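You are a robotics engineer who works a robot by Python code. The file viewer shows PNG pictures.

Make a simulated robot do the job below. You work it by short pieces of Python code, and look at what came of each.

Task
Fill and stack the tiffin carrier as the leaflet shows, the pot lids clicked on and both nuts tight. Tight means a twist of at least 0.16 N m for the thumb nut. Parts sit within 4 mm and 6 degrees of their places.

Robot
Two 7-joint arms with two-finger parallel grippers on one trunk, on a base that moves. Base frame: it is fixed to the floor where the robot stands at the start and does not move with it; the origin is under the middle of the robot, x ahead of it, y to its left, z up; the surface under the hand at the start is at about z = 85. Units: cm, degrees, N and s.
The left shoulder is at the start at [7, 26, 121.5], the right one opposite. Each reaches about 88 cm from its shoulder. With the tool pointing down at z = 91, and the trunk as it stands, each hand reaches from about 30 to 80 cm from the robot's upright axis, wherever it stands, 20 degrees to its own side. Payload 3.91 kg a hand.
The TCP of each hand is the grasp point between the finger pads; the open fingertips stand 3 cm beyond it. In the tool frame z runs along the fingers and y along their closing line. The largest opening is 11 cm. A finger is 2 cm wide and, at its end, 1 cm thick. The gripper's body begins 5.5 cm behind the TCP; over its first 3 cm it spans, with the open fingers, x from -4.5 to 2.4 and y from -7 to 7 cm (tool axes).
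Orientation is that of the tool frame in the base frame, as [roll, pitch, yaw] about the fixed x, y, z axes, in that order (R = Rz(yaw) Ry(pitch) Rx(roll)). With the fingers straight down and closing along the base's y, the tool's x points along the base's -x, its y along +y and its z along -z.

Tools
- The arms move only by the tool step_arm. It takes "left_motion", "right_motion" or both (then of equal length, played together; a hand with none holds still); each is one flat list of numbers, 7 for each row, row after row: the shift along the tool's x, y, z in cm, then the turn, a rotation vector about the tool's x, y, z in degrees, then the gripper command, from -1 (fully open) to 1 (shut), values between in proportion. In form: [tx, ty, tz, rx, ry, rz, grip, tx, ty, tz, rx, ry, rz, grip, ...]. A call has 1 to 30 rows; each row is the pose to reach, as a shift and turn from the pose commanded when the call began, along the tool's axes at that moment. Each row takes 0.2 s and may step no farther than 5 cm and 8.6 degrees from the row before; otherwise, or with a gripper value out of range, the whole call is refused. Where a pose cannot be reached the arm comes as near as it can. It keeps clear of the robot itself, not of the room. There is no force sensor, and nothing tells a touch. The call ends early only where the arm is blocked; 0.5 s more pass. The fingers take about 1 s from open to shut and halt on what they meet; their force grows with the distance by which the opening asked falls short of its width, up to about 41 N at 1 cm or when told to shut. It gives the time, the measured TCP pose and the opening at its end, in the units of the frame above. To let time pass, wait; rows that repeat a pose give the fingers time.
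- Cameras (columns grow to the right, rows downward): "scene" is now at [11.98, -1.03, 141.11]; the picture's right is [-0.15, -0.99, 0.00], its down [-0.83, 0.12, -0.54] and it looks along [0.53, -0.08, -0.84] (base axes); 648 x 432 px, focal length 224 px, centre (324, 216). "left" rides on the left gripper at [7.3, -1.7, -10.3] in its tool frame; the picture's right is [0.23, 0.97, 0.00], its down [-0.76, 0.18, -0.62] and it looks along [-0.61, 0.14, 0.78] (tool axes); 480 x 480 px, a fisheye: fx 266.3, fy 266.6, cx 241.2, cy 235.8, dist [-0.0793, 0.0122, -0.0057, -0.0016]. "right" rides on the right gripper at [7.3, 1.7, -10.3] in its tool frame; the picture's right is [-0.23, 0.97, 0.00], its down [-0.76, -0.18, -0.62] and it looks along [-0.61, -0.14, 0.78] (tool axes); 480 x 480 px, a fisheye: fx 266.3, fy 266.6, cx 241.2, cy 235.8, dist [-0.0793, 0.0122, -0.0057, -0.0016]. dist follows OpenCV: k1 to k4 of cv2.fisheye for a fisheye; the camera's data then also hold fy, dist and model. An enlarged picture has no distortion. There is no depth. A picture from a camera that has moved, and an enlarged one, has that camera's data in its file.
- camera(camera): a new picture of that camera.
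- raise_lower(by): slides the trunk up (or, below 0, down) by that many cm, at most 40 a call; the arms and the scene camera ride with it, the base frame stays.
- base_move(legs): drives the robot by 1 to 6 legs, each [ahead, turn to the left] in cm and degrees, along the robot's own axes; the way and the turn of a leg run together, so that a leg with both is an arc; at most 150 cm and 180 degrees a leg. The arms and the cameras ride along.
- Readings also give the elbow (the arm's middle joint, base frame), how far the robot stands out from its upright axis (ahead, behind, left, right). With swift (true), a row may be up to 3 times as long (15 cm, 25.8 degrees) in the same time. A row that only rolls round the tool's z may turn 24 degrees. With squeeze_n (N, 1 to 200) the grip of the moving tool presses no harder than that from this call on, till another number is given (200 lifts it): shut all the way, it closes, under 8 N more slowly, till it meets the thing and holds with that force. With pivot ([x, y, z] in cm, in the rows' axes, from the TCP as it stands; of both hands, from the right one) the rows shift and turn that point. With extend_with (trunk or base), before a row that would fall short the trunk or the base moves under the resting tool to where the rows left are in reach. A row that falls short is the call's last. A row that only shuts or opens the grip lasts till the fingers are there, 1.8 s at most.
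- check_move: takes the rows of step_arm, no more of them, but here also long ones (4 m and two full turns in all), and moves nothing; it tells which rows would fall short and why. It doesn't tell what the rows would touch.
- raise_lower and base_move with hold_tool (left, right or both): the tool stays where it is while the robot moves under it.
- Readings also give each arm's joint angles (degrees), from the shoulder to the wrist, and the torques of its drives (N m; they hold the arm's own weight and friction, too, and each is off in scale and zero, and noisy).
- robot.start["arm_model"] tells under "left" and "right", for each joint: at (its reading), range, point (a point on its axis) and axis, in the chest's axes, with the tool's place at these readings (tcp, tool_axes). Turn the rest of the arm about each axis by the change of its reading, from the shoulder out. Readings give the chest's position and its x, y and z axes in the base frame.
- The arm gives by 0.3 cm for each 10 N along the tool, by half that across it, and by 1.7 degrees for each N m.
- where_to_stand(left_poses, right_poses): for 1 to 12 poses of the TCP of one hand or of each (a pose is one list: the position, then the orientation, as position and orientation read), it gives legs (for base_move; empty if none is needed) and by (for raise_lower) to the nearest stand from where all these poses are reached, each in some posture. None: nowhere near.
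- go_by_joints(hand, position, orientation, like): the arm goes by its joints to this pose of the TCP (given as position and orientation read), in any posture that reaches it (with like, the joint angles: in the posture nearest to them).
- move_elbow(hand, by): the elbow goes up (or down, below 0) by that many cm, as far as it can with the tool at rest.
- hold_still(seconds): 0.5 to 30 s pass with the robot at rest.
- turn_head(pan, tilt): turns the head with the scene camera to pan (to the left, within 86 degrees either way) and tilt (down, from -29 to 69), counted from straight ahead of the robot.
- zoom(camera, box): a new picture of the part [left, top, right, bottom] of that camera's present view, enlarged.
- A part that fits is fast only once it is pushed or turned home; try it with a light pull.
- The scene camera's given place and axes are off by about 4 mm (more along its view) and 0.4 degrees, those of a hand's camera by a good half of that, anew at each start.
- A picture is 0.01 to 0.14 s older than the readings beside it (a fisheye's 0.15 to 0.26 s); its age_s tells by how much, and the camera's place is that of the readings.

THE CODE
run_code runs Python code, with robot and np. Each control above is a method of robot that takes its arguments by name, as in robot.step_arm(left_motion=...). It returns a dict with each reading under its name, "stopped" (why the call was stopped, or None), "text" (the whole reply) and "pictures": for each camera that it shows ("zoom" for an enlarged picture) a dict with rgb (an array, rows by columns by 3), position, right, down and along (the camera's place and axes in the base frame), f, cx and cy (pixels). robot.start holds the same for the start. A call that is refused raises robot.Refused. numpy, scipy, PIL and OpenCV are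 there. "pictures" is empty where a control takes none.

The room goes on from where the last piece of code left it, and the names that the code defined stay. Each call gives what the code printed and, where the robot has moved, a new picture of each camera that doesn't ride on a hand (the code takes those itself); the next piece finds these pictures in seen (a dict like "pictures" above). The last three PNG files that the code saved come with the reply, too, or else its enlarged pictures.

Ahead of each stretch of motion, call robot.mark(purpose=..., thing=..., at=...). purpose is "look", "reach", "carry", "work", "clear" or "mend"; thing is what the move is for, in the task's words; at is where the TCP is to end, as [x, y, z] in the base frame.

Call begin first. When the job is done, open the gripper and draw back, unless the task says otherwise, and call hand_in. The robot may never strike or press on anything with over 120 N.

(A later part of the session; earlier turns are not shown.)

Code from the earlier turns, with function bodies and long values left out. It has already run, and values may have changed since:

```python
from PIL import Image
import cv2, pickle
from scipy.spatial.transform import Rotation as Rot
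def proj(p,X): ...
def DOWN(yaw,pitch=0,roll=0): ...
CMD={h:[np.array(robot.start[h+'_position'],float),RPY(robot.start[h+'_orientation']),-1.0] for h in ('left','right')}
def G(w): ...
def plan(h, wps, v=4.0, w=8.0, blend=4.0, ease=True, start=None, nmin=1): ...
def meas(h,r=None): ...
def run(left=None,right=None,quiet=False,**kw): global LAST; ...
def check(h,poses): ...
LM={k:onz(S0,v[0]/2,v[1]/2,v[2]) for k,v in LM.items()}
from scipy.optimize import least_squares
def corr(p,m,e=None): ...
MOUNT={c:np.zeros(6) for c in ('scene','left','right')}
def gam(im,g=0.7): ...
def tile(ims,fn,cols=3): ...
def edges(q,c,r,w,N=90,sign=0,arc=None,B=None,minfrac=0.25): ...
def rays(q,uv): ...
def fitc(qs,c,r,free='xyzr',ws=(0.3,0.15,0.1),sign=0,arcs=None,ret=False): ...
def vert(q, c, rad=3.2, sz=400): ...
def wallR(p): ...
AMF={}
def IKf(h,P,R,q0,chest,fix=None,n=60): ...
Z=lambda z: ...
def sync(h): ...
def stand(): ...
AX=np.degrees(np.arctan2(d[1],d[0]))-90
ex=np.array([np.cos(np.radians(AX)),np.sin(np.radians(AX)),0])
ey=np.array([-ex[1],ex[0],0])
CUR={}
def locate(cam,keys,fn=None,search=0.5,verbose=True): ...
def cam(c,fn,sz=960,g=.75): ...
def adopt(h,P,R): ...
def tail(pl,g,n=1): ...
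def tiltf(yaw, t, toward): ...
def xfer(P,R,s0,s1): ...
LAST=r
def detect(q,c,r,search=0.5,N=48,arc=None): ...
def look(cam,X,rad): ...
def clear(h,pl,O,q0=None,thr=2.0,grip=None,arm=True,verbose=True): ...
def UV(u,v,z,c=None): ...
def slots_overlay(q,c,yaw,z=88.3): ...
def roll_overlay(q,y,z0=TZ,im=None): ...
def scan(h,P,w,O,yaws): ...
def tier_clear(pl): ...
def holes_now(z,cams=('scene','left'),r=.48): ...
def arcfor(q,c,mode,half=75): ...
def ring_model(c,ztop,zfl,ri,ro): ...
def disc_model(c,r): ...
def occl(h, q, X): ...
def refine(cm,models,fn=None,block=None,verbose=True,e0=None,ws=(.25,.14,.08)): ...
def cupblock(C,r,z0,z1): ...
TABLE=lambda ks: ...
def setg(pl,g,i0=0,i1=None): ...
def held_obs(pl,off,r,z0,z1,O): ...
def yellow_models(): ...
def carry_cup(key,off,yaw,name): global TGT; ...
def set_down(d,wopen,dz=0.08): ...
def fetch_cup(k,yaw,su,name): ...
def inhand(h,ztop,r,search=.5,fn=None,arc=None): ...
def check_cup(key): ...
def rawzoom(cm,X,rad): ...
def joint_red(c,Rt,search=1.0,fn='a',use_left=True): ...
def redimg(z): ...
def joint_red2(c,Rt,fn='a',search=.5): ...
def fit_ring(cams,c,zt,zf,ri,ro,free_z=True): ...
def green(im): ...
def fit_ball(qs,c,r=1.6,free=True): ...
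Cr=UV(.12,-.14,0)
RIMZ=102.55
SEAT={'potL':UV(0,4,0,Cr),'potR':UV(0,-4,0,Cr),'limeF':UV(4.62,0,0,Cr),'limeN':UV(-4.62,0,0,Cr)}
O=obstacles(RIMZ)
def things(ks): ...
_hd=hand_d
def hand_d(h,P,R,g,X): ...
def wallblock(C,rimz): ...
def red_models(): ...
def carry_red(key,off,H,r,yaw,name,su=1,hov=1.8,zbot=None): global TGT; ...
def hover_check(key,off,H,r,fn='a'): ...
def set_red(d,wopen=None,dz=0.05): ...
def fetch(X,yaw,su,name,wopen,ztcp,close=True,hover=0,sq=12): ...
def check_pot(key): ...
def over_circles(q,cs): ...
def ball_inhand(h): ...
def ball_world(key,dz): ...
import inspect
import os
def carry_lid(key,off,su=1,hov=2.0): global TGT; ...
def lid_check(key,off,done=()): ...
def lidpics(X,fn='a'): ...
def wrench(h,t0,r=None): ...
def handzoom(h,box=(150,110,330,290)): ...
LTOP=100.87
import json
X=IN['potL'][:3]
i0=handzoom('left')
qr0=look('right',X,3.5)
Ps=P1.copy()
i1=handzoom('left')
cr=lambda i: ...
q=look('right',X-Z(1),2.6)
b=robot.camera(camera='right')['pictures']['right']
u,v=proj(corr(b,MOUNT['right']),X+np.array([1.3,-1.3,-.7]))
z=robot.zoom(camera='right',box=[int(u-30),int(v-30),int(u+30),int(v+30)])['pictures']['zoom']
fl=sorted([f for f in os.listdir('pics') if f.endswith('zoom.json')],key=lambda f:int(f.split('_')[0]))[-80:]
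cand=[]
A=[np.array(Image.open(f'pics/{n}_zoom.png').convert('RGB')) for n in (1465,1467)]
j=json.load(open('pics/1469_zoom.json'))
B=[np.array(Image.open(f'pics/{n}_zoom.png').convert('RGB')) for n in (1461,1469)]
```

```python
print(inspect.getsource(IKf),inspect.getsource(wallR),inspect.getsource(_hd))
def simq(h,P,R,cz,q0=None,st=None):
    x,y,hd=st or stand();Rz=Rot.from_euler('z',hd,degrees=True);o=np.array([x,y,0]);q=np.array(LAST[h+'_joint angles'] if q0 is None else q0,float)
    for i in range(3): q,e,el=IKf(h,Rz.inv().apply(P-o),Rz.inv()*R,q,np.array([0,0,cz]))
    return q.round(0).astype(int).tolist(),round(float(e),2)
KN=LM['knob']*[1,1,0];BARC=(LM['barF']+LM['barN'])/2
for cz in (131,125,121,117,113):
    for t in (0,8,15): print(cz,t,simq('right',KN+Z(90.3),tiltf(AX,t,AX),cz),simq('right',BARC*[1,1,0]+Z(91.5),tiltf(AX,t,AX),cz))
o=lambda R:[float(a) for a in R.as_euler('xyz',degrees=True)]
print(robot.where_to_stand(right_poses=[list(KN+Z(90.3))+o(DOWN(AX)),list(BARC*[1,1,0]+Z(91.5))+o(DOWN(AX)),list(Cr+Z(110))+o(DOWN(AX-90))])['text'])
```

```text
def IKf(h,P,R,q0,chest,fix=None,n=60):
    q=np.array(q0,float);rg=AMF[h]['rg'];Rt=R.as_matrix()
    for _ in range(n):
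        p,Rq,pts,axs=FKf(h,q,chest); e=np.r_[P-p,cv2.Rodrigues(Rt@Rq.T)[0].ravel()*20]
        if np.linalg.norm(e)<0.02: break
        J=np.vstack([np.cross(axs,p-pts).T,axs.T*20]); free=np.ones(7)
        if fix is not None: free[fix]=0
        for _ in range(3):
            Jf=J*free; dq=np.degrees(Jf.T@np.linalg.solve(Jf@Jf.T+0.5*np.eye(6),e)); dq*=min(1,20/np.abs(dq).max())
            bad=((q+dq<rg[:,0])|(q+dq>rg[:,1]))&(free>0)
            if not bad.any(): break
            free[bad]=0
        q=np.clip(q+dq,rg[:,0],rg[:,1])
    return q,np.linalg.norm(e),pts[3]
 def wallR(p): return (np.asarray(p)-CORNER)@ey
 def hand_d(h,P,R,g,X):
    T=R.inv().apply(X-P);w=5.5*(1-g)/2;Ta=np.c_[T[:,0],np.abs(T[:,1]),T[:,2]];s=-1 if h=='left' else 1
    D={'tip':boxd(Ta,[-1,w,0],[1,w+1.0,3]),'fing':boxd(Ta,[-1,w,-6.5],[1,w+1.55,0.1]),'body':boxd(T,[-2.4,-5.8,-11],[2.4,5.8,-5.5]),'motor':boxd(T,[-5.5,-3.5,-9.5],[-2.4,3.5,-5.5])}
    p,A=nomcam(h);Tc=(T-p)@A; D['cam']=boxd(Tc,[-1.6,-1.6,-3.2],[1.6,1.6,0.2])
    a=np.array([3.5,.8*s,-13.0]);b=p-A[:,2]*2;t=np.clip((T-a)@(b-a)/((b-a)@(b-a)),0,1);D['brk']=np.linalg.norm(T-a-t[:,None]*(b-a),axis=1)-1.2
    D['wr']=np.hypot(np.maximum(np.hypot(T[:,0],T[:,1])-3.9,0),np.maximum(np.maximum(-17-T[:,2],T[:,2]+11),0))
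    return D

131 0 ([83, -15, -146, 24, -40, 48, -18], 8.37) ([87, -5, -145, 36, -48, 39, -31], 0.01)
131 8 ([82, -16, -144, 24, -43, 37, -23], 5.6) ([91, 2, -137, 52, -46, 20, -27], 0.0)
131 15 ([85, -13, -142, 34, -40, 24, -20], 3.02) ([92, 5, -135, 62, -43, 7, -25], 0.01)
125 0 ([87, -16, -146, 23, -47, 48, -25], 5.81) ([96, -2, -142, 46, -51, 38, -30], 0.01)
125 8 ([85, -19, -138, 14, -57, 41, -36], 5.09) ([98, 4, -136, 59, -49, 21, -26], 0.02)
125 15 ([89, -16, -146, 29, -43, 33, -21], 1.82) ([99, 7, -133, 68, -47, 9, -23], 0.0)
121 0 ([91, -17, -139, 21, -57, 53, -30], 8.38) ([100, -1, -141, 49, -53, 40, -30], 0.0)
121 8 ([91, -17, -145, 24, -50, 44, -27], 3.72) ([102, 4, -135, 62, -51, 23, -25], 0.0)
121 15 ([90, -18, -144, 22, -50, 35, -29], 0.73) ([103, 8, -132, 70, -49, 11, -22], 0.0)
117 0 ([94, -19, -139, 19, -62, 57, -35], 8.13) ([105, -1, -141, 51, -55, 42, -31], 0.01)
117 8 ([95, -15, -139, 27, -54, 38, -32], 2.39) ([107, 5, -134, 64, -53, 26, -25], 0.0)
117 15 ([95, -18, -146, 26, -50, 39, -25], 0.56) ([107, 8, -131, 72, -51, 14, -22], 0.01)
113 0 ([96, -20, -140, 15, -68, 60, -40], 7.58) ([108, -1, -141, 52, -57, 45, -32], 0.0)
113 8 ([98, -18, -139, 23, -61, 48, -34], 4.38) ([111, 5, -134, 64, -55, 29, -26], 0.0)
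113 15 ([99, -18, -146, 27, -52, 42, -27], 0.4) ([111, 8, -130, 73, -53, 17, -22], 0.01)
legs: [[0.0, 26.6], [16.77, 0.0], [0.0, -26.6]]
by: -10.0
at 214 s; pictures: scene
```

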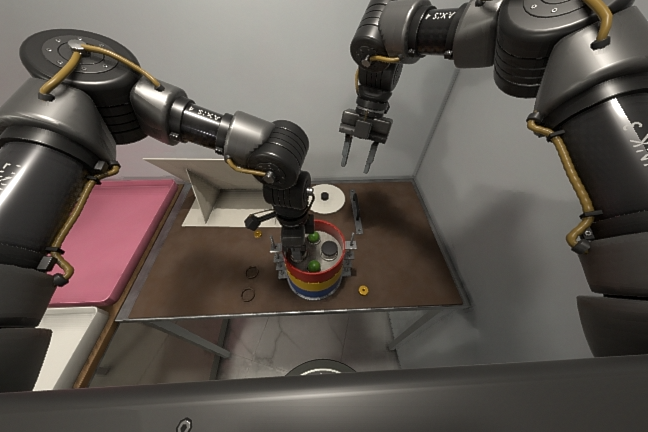

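```python
s0=stand()
def st_f(d): a=np.radians(s0[2]);return (s0[0]+d*np.cos(a),s0[1]+d*np.sin(a),s0[2])
def simw(h,P,R,cz,q0=None,st=None):
    x,y,hd=st or stand();Rz=Rot.from_euler('z',hd,degrees=True);o=np.array([x,y,0]);q=np.array(LAST[h+'_joint angles'] if q0 is None else q0,float)
    for i in range(3): q,e,el=IKf(h,Rz.inv().apply(P-o),Rz.inv()*R,q,np.array([0,0,cz]))
    return q.round(0).astype(int).tolist(),round(float(e),2),'wall',round(float(wallR(Rz.apply(el)+o)),1)
for d in (5,7):
    for t in (0,10,15,20): print(d,t,simw('right',KN+Z(90.4),tiltf(AX,t,AX),131,st=st_f(d)))
for d in (5,7):
    st=st_f(d);print('d',d)
    print(' cover set',simw('right',Cr+Z(106.5),tiltf(AX,15,AX),131,st=st))
    print(' bar pick',simw('right',BARC*[1,1,0]+Z(91.5),DOWN(AX),131,st=st))
    print(' bar set',simw('right',Cr+Z(111),DOWN(AX-90),131,st=st),simw('right',Cr+Z(111),DOWN(AX+90),131,st=st))
    for y in (-100,-10,80): print(' nutR pick',y,simw('right',LM['nutR']*[1,1,0]+Z(89.5),DOWN(y),131,st=st))
    print(' nutR screw',simw('right',LM['rodRt']+Z(3),DOWN(AX),131,st=st),' nutL',simw('left',LM['rodLt']+Z(3),DOWN(AX),131,st=st),simw('left',LM['nutL']*[1,1,0]+Z(89.5),DOWN(AX+90),131,st=st))
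print(AMF['right']['rg'].T,AMF['left']['rg'].T)
```

```text
5 0 ([88, -13, -146, 39, -39, 40, -14], 3.73, 'wall', 31.8)
5 10 ([80, -19, -147, 20, -48, 35, -27], 0.0, 'wall', 32.0)
5 15 ([85, -14, -140, 37, -45, 19, -22], 0.0, 'wall', 29.0)
5 20 ([87, -11, -137, 46, -44, 9, -19], 0.0, 'wall', 27.3)
7 0 ([86, -14, -141, 36, -48, 37, -21], 2.36, 'wall', 32.5)
7 10 ([86, -13, -139, 39, -47, 23, -22], 0.0, 'wall', 28.8)
7 15 ([88, -10, -136, 48, -46, 12, -19], 0.0, 'wall', 27.0)
7 20 ([88, -8, -134, 55, -45, 3, -17], 0.0, 'wall', 25.8)
d 5
 cover set ([110, -9, -107, 124, -72, -5, 42], 0.0, 'wall', 26.9)
 bar pick ([92, 4, -135, 61, -50, 22, -26], 0.0, 'wall', 17.5)
 bar set ([105, -1, -93, 116, -80, 12, 118], 0.0, 'wall', 21.8) ([123, -5, -114, 117, -52, 17, -58], 0.0, 'wall', 24.0)
 nutR pick -100 ([79, 14, -116, 129, -74, -26, 113], 0.0, 'wall', 11.7)
 nutR pick -10 ([84, 11, -123, 129, -66, -26, 24], 0.01, 'wall', 13.2)
 nutR pick 80 ([90, 6, -133, 129, -55, -25, -66], 0.01, 'wall', 16.1)
 nutR screw ([112, 12, -104, 130, -69, 11, 27], 0.0, 'wall', 12.9)  nutL ([116, 13, -110, 131, -63, 11, 25], 0.0, 'wall', 76.0) ([90, 20, -125, 90, -55, 0, 69], 0.0, 'wall', 80.9)
d 7
 cover set ([111, -11, -106, 127, -73, -6, 47], 0.0, 'wall', 28.2)
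 bar pick ([93, 7, -132, 68, -51, 17, -23], 0.0, 'wall', 15.9)
 bar set ([106, -2, -93, 119, -79, 12, 122], 0.0, 'wall', 22.4) ([122, -5, -112, 121, -53, 16, -55], 0.0, 'wall', 24.3)
 nutR pick -100 ([79, 12, -117, 132, -75, -28, 119], 0.0, 'wall', 13.0)
 nutR pick -10 ([83, 9, -123, 132, -68, -28, 29], 0.0, 'wall', 14.5)
 nutR pick 80 ([89, 5, -132, 132, -57, -28, -61], 0.0, 'wall', 17.1)
 nutR screw ([112, 11, -103, 134, -69, 10, 32], 0.02, 'wall', 13.5)  nutL ([116, 13, -109, 135, -63, 10, 30], 0.0, 'wall', 75.5) ([90, 22, -125, 95, -56, -3, 72], 0.02, 'wall', 81.7)
[[ -66.  -23. -147.    2.  -84. -115. -172.]
 [ 170.  147.  147.  144.   84.  115.  172.]] [[ -66.  -23. -147.    2.  -84. -115. -172.]
 [ 170.  147.  147.  144.   84.  115.  172.]]
at 214 s; pictures: none, as the robot has not moved
```

```python
robot.mark(purpose='clear',thing='pot lid',at=[32.1,22.1,118.0])
run(left=tail(tail(plan('left',[(Ps-Z(.03),None,None,.3)],ease=False),1.0,1),G(5.3)),quiet=True)
s0=stand();fw=np.array([np.cos(np.radians(s0[2])),np.sin(np.radians(s0[2])),0]);DF=6.0
RLp=tiltf(63,25,AX-90);PLp=np.array([38,21,118.])
P0=CMD['left'][0]
pl=plan('left',[(P0*[1,1,0]+Z(111.5),None,None,3),(UV(-2,13,115.5),None,None),(PLp-DF*fw,RLp,None)],blend=[3,4])
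pl=setg(pl,G(7),6)
RK=tiltf(AX,15,AX);TIPK=KN+Z(87.55);GK=TIPK-RK.apply([0,0,3])+RK.apply([0,0,0])
# the pad's middle on the knob's axis at the knob's mid height
GK=KN+Z(88.2)-RK.apply([0,0,3-0.68]);print('GK',GK,'tip',GK+RK.apply([0,0,3]),'low corner',GK+RK.apply([-1,0,3]),GK+RK.apply([1,0,3]))
PRE=GK+Z(13)-3*ex-DF*fw
pr=plan('right',[(PRE,RK,None)],nmin=len(pl))
clear('left',pl,O,thr=3);clear('right',pr,O,thr=5);print(check('left',pl)['text'],check('right',pr)['text'])
assert clear('left',pl,O,verbose=False)>.7 and clear('right',pr,O,verbose=False)>1.5
run(left=pl,right=pr)
CUR['left']=None;CUR['right']=None
q=look('scene',Cr+Z(100),9.5);Image.fromarray(gam(q['rgb'],.7)).save('a.png')
for k in ('potL','potR'):
    xr=SEAT[k]+Z(LTOP);qq=look('scene',xr,3.2);c,sc,info=detect(qq,xr,2.11,.5);x3,_=fitc([qq,look('left',xr,3.2)],c,2.11,'xyz',ws=(.15,.08));print(k,info,np.round([(c-xr)@ex,(c-xr)@ey],2),'stereo z',x3[2].round(2))
cam('left','b')
```

```text
GK [ 64.62 -17.57  90.44] tip [ 65.38 -17.72  87.54] low corner [ 64.43 -17.54  87.28] [ 66.33 -17.9   87.8 ]
left 11 rows; ikerr 0.0 wall 70.4 q [124, 70, -103, 142, -66, 28, 65] {'tier-tip': (1.6, 0), 'tier-fing': (2.3, 0)}
right 11 rows; ikerr 0.0 wall 17.2 q [105, -4, -128, 70, -54, 12, -11] {'leaf-body': (4.1, 10)}
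every row is in reach every row is in reach
t=217.4 left pos [ 32.17  22.15 117.92] ori [172.4, 24.2, 61.3] open 6.96 err [ 0.07  0.07 -0.08] [-0.31 -0.04 -0.05] J [122.5, 70.0, -101.0, 141.5, -66.9, 28.6, 64.8] 
t=217.4 right pos [ 55.7  -15.99 103.37] ori [179.5, -15.0, -10.8] open 5.0 err [-0.07 -0.07 -0.07] [-0.47  0.09 -0.09] J [104.7, -4.3, -127.7, 70.0, -54.5, 11.6, -11.5] 
potL (90, 0.011) [0.01 0.02] stereo z 100.88
potR (89, 0.013) [ 0.07 -0.15] stereo z 100.97
at 217 s; pictures: scene, a.png, b.png
```

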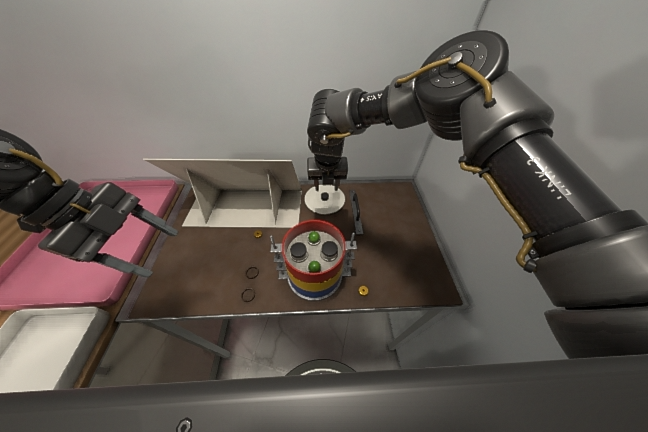

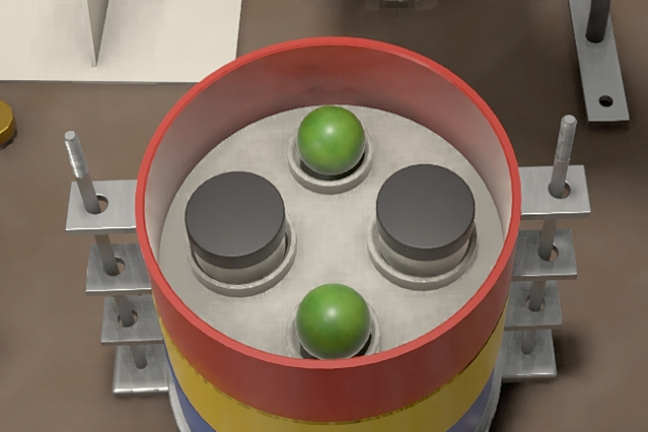

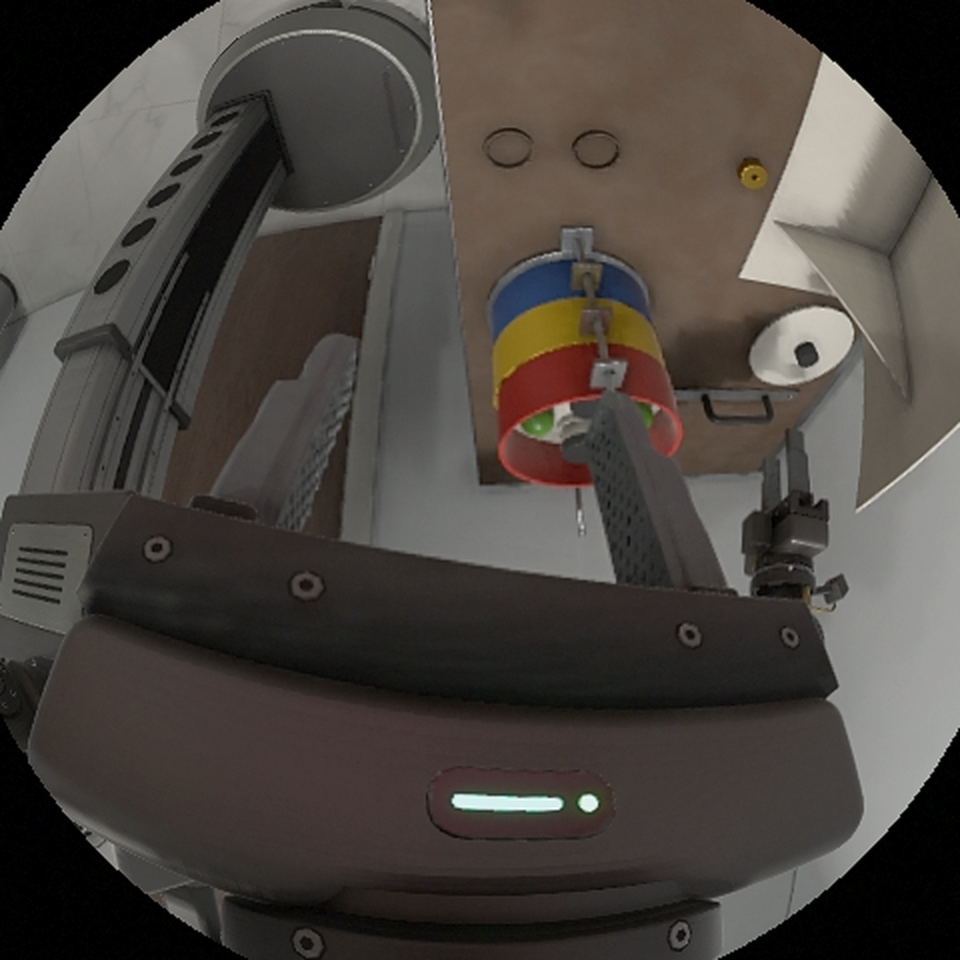

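```python
robot.mark(purpose='reach',thing='cover',at=GK.round(1).tolist())
s0=stand();m0={h:meas(h) for h in ('left','right')}
LAST=robot.base_move(legs=[[DF,0]]);print(LAST['stopped'],LAST['robot x, y, heading'],LAST['chest position'])
s1=stand()
for h in ('left','right'):
    P,R=xfer(CMD[h][0],CMD[h][1],s0,s1);adopt(h,P,R);Pm,Rm=meas(h);print(h,P,Pm-P,(Rm*R.inv()).as_rotvec(degrees=True))
CUR['left']=None;CUR['right']=None
locate('scene',['rodLt','rodRt','nutL','nutR','barF','barN','knob'],'a')
P,R=locate('right',['rodLt','rodRt','nutL','nutR','barF','barN','knob'],'b')
q=look('right',LM['knob'],9.5);Image.fromarray(gam(q['rgb'],.8)).resize((800,800),Image.LANCZOS).save('c.png')
```

```text
None [-1.06, -1.3, -10.7] [-1.01, -1.31, 130.91]
left [ 38.16  20.92 118.  ] [ 0.1  -0.02  0.06] [-0.14  0.07  0.06]
right [ 61.78 -17.12 103.44] [ 0.19 -0.21 -0.01] [-0.47  0.09 -0.2 ]
scene [ 0.19 -0.04 -0.04  0.01  0.05 -0.01] {'rodLt': 0.03, 'rodRt': 0.04, 'nutL': 0.02, 'nutR': 0.02, 'barF': 0.04, 'barN': 0.01, 'knob': 0.03}
right true tcp [ 62.07 -17.21 103.19] true-cmd [ 0.3  -0.09 -0.25] [-0.41  0.04 -0.14] {'barF': 0.01, 'barN': 0.01, 'knob': 0.01}
at 219 s; pictures: scene, a.png, b.png, c.png
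```

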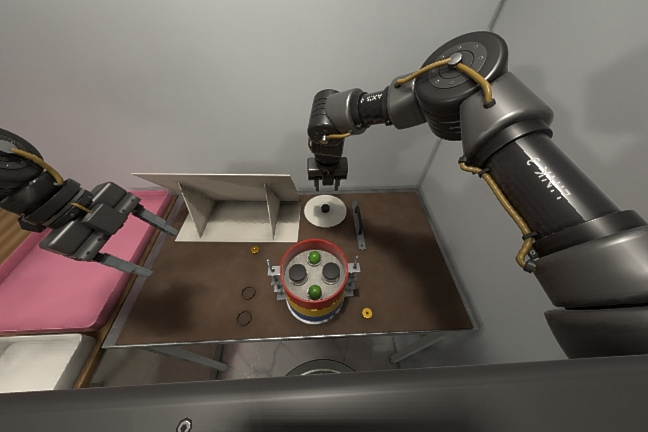

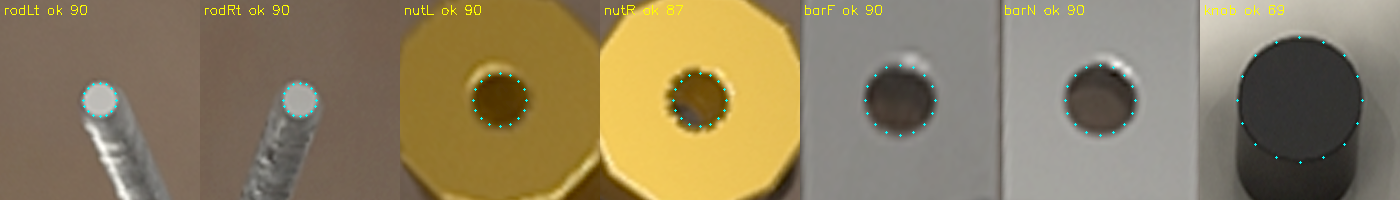

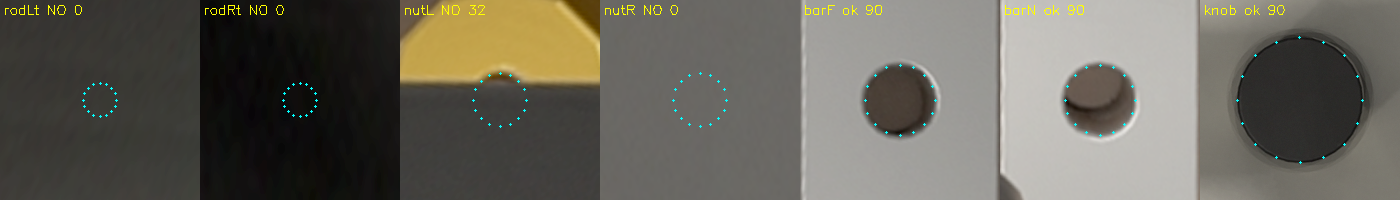

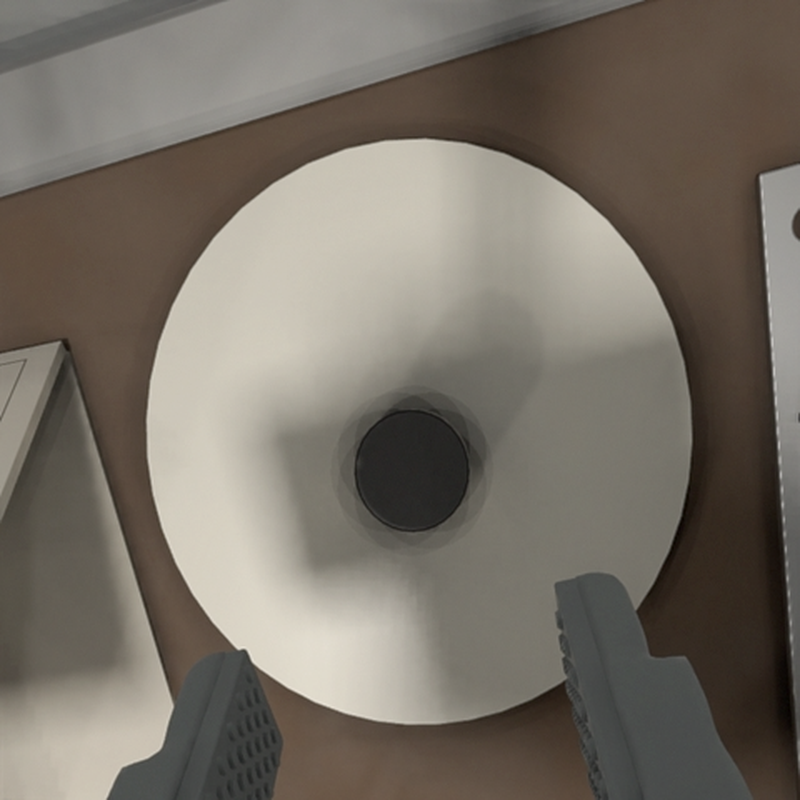

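```python
sync('right');CMD['right'][1]=RK
GK2=GK+Z(.17)-np.array([.1,.05,0])
pr=plan('right',[(GK2+Z(4),RK,None),(GK2,None,None,1.8)],blend=2)
clear('right',pr,O,thr=5);t=check('right',pr)['text'];print(t);assert 'every row' in t
run(right=tail(tail(pr,G(5)),1.0),squeeze_n=25)
CUR['right']=None
P,R=locate('right',['barF','barN','nutL'],'b');cam('right','a')
q=look('scene',LM['knob'],5);q2=look('left',LM['knob'],5);tile([gam(q['rgb']),gam(q2['rgb'])],'c',2)
```

```text
right 6 rows; ikerr 0.0 wall 23.7 q [88, -10, -136, 48, -46, 13, -19] {'leaf-body': (3.5, 5), 'leaf-j6': (4.2, 5), 'leaf-j5': (4.7, 5)}
every row is in reach
t=221.7 right pos [ 64.39 -17.67  90.66] ori [179.6, -15.0, -10.9] open 3.11 err [-0.13 -0.05  0.05] [-0.38  0.07 -0.16] J [84.9, -9.0, -125.6, 44.4, -53.6, 6.8, -27.6] 
right true tcp [ 64.35 -17.57  90.61] true-cmd [-0.17  0.05 -0.  ] [-0.45 -0.01 -0.22] {'barF': 0.0}
at 222 s; pictures: scene, b.png, a.png, c.png
```

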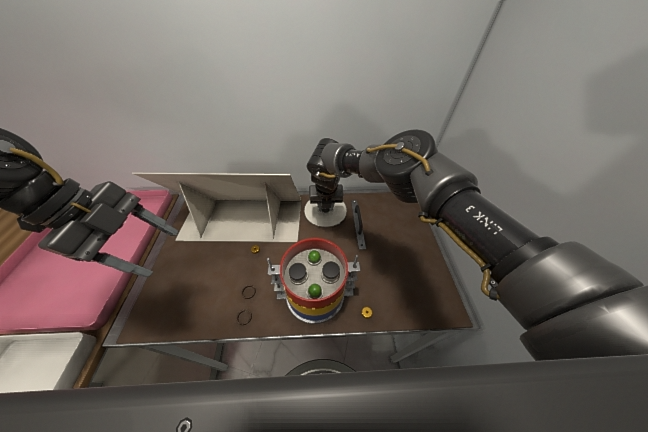

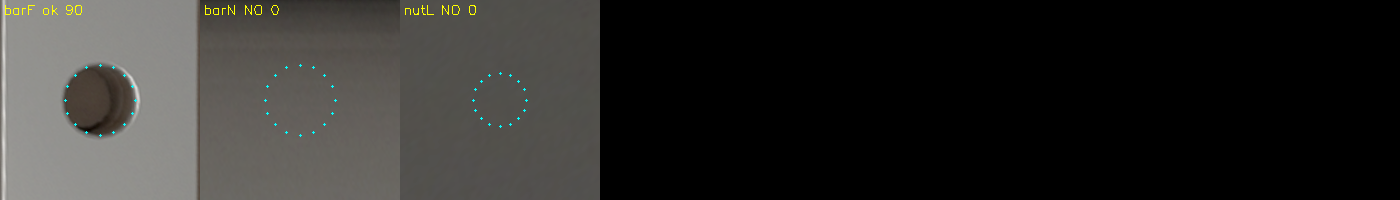

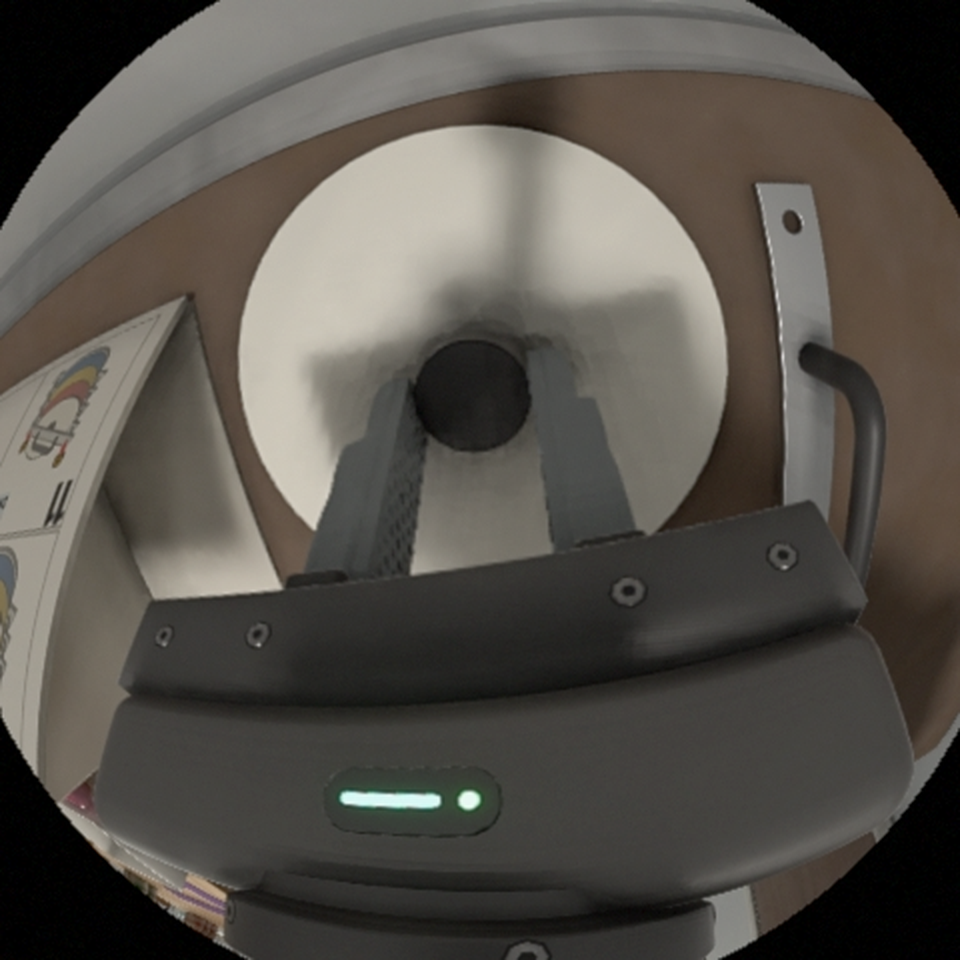

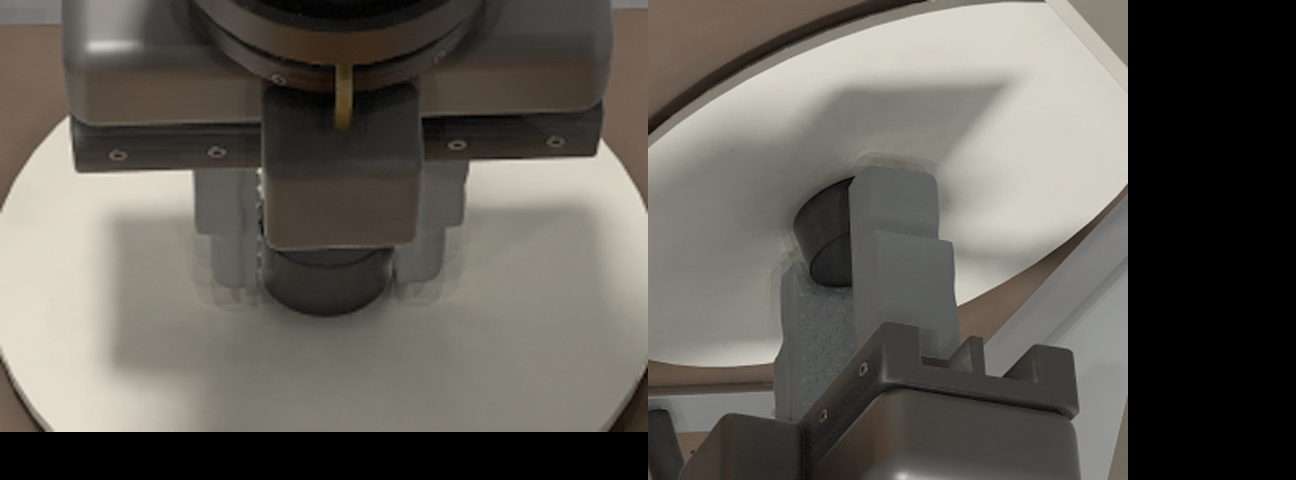

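```python
Pm,Rm=meas('right');CUR['right']=None
q=look('right',LM['knob'],2.6);kn,sc,info=detect(q,LM['knob'],1.59,.6);print(kn,info)
q=look('right',KN+Z(87.06),8.6);cv,info=fitc([q],kn*[1,1,0]+Z(87.06),8.02,'xyr',ws=(.4,.2,.1),arcs=[(AX-110,AX+110)]);print(cv,info)
qs=look('scene',KN+Z(87.06),8.6);print(fitc([qs],cv[:3],8.02,'xyr',ws=(.3,.15,.08),arcs=[(AX+90,AX+270)]))
ql=look('left',KN+Z(87.06)+8*np.array([np.cos(2.2),np.sin(2.2),0]),2);Image.fromarray(vert(ql,KN+Z(86.5)+8.02*np.array([np.cos(2.2),np.sin(2.2),0]),rad=2,sz=600)).save('a.png')
COFF=Rm.inv().apply(np.r_[cv[:2],87.06]-Pm);KOFF=Rm.inv().apply(kn-Pm);RCOV=Rm;print(COFF,KOFF)
RS=Rot.from_rotvec([0,0,0])*Rm   # keep the cover as level as it lies
TGC=Cr+Z(102.92)-RS.apply(COFF);print('seat tcp',TGC)
robot.mark(purpose='carry',thing='cover',at=TGC.round(1).tolist())
P0=CMD['right'][0]
pr=plan('right',[(P0+Z(8)-.5*ey,None,None,2.5),(TGC+16*ex-1.5*ey+Z(4.6),None,None),(TGC+Z(4.2),RS,None),(TGC+Z(1.75),None,None,1.5)],v=3.6,blend=[4,6,1.8])
clear('right',pr,O,thr=4,grip=G(3.1));t=check('right',pr)['text'];print(t)
m=9
for P_,R_,g in pr:
    C=P_+R_.apply(COFF);r_={}
    for n,(Xo,rr) in O.items():
        T=Xo-C;r_[n]=round(float(np.hypot(np.maximum(np.hypot(T[:,0],T[:,1])-8.02,0),np.maximum(np.maximum(-1.05-T[:,2],T[:,2]),0)).min()-rr),1)
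    print(C.round(1),r_);m=min(m,min(r_.values()))
```

```text
[ 65.34 -17.8   88.84] (89, 0.005)
[ 65.33 -17.79  87.06   7.96] (90, 0.008)
(array([ 64.95, -17.66,  87.06,   7.92]), (90, 0.014))
[-0.02 -0.08  3.72] [ 0.46 -0.07  2.  ]
seat tcp [ 34.36  -7.42 106.52]
right 16 rows; ikerr 0.0 wall 20.2 q [109, -9, -100, 127, -80, -3, 46] {'leaf-body': (2.7, 6)}
every row is in reach
[ 65.4 -17.8  88.3] {'rodL': 26.4, 'rodR': 23.8, 'leaf': 1.4, 'tier': 15.9, 'ears': 26.2}
[ 65.4 -17.9  90.7] {'rodL': 26.5, 'rodR': 23.7, 'leaf': 1.6, 'tier': 15.9, 'ears': 25.1}
[ 65.2 -18.   93.2] {'rodL': 26.3, 'rodR': 23.5, 'leaf': 1.5, 'tier': 15.7, 'ears': 23.8}
[ 64.  -17.6  95.8] {'rodL': 25.2, 'rodR': 22.3, 'leaf': 1.4, 'tier': 14.4, 'ears': 21.9}
[ 61.8 -16.7  98.1] {'rodL': 22.8, 'rodR': 20.1, 'leaf': 1.2, 'tier': 12.0, 'ears': 19.2}
[ 59.3 -15.6 100.2] {'rodL': 20.2, 'rodR': 17.6, 'leaf': 1.2, 'tier': 9.4, 'ears': 16.5}
[ 56.8 -14.6 102.3] {'rodL': 17.7, 'rodR': 15.3, 'leaf': 1.4, 'tier': 6.7, 'ears': 14.0}
[ 54.4 -13.5 104.4] {'rodL': 15.1, 'rodR': 12.9, 'leaf': 1.9, 'tier': 4.1, 'ears': 11.7}
[ 51.6 -12.5 106.1] {'rodL': 12.4, 'rodR': 10.4, 'leaf': 2.8, 'tier': 2.7, 'ears': 9.6}
[ 48.5 -11.4 107.1] {'rodL': 9.5, 'rodR': 7.8, 'leaf': 4.5, 'tier': 3.5, 'ears': 7.6}
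[ 45.3 -10.4 107.4] {'rodL': 6.8, 'rodR': 5.2, 'leaf': 6.8, 'tier': 3.8, 'ears': 5.8}
[ 42.   -9.5 107.3] {'rodL': 4.4, 'rodR': 3.1, 'leaf': 9.5, 'tier': 3.7, 'ears': 4.6}
[ 38.7  -8.5 107.2] {'rodL': 2.6, 'rodR': 1.7, 'leaf': 12.3, 'tier': 3.6, 'ears': 4.2}
[ 35.7  -7.7 106.8] {'rodL': 1.7, 'rodR': 1.3, 'leaf': 15.1, 'tier': 3.2, 'ears': 3.8}
[ 35.3  -7.5 105.3] {'rodL': 1.6, 'rodR': 1.3, 'leaf': 16.1, 'tier': 1.7, 'ears': 2.3}
[ 35.3  -7.5 104.7] {'rodL': 1.6, 'rodR': 1.3, 'leaf': 16.4, 'tier': 1.1, 'ears': 1.7}
at 222 s; pictures: scene, a.png
```

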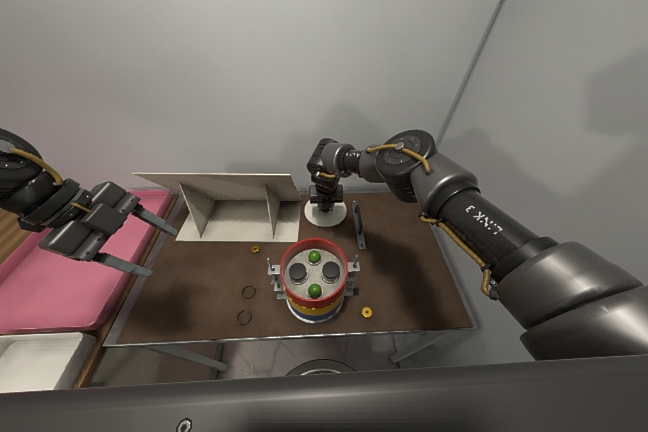

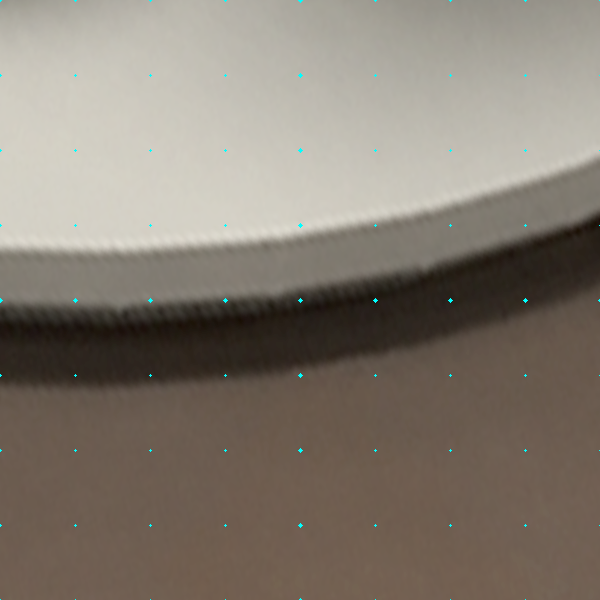

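```python
TGC=Cr+Z(102.95)-RS.apply(COFF)
pr=plan('right',[(P0+Z(8)-1.3*ey,None,None,2.5),(TGC+16*ex-2.5*ey+Z(4.6),None,None),(TGC+Z(4.2),RS,None),(TGC+Z(1.5),None,None,1.5)],v=3.6,blend=[4,7,1.8])
m=min(min(float(np.hypot(np.maximum(np.hypot(*(Xo-C)[:,:2].T)-8.02,0),np.maximum(np.maximum(-1.05-(Xo-C)[:,2],(Xo-C)[:,2]),0)).min()-rr) for n,(Xo,rr) in O.items() if n!='tier') for C in [P_+R_.apply(COFF) for P_,R_,g in pr]);print(m)
assert m>1 and 'every row' in check('right',pr)['text']
run(right=pr)
for k in CUR: CUR[k]=None
cam('right','a');cam('left','b');q=look('scene',Cr+Z(103),11);Image.fromarray(gam(q['rgb'])).resize((1296,864),Image.LANCZOS).save('c.png')
```

```text
1.2928016691728998
t=226.0 right pos [ 34.28  -7.12 107.95] ori [179.1, -15.2, -10.8] open 3.13 err [-0.08  0.3  -0.1 ] [-0.51 -0.11 -0.03] J [113.9, -11.5, -105.6, 127.0, -71.6, -2.6, 47.2]
at 226 s; pictures: scene, a.png, b.png, c.png
```

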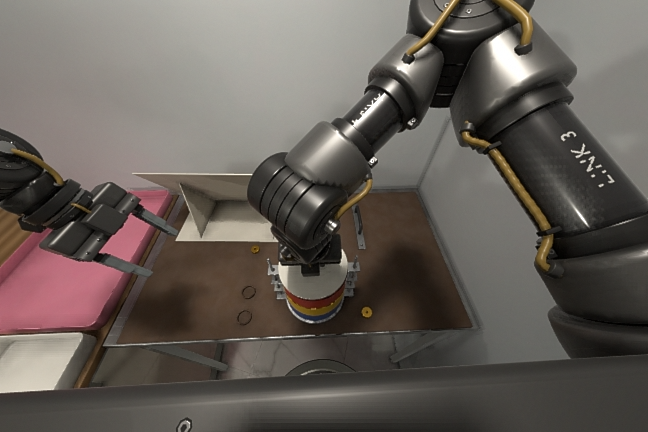

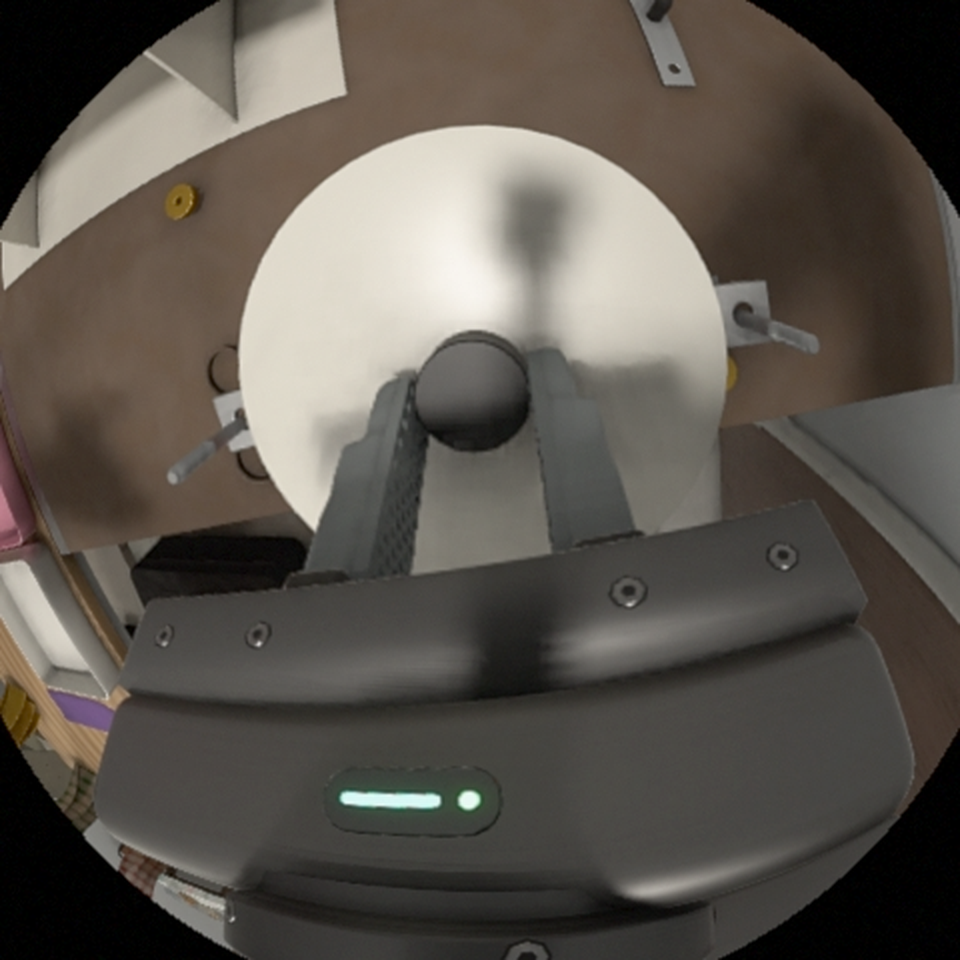

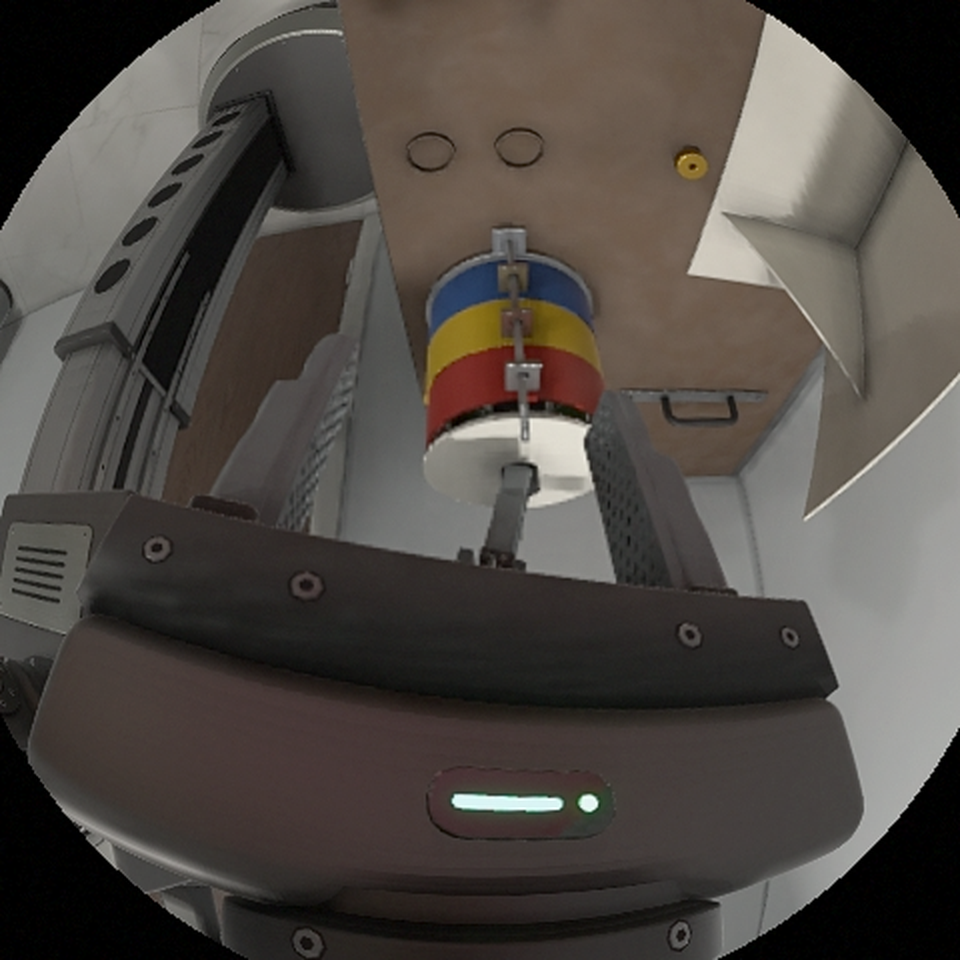

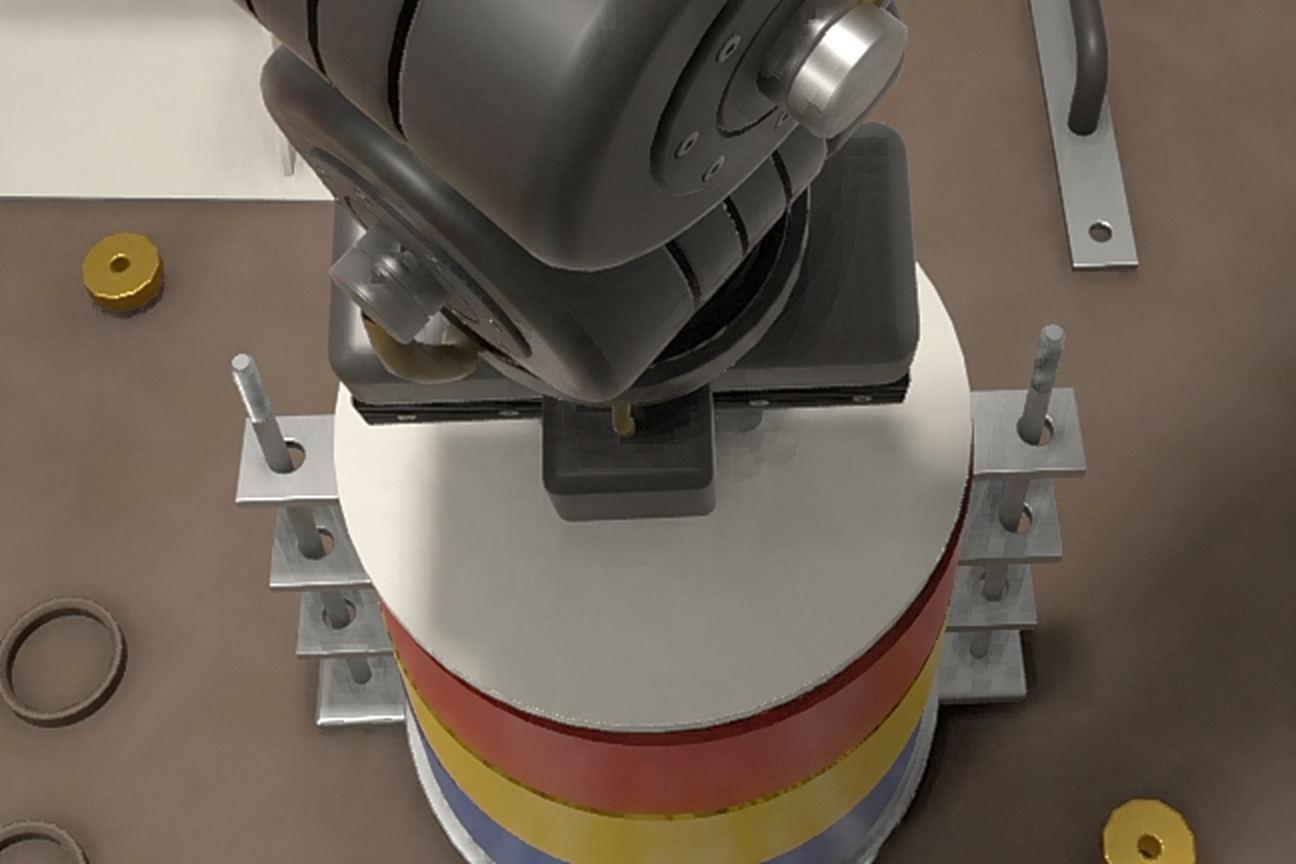

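```python
K=['rodLt','rodRt','nutL','nutR','barF','barN']
locate('scene',K);Pr,Rr=locate('right',K,'a');locate('left',K,'b')
C0=Pr+Rr.apply(COFF);Rc=Rr*RCOV.inv();print('cover by hand',(C0-Cr)@ex,(C0-Cr)@ey,C0[2],'tilt',Rc.as_rotvec(degrees=True))
qr=look('right',C0,8.6);qs=look('scene',C0,8.6);ql=look('left',C0,8.6)
def fit3(qs_,arcs,C,r=8.0,ws=(.2,.12,.07),free=(0,1,2,3,4,5)):
    x=np.r_[C,r,0,0]
    for w in ws:
        B=Rot.from_rotvec(np.radians([x[4],x[5],0]));E=[np.vstack([rays(q,edges(q,x[:3],x[3],w,arc=a,B=B,N=40)) for a in aa]) for q,aa in zip(qs_,arcs)]
        def f(y):
            xx=x.copy();xx[list(free)]=y;n=Rot.from_rotvec(np.radians([xx[4],xx[5],0])).apply([0,0,1])
            return np.concatenate([np.linalg.norm(q['position']+d*(((xx[:3]-q['position'])@n)/(d@n))[:,None]-xx[:3],axis=1)-xx[3] for q,d in zip(qs_,E)])
        s=least_squares(f,x[list(free)],loss='cauchy',f_scale=.02);x[list(free)]=s.x
    return x,np.median(np.abs(s.fun)).round(3)
x,md=fit3([qr,qs,ql],[[(AX-120,AX+120)],[(AX-100,AX-60),(AX+90,AX+105)],[(AX+170,AX+250),(AX+290,AX+320)]],C0);print(x,md,(x[:3]-Cr)@ex,(x[:3]-Cr)@ey)
tile([over_circles(q,[(x[:3],x[3]),(Cr+Z(RIMZ),8.09)]) for q in (qr,qs,ql)],'c',3)
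```

```text
scene [-0.02 -0.03 -0.   -0.01 -0.01  0.07] {'rodLt': 0.01, 'rodRt': 0.02, 'nutL': 0.03, 'nutR': 0.03, 'barF': 0.33, 'barN': 0.04}
right true tcp [ 34.25  -7.15 108.03] true-cmd [-0.11  0.27 -0.02] [-0.54 -0.11 -0.07] {'rodLt': 0.01, 'rodRt': 0.01, 'nutL': 0.01, 'barN': 0.01}
left true tcp [ 38.16  20.73 117.85] true-cmd [-0.   -0.19 -0.15] [-0.08 -0.05  0.18] {'rodLt': 0.07, 'rodRt': 0.31, 'nutL': 0.04, 'barF': 0.05}
cover by hand -0.14907677559114746 0.20636093724195967 104.43799162740106 tilt [-0.54 -0.11 -0.07]
[ 35.19  -7.35 104.34   7.98  -0.46  -0.08] 0.015 -0.1493573356143021 0.16147607984828116
at 226 s; pictures: a.png, b.png, c.png
```

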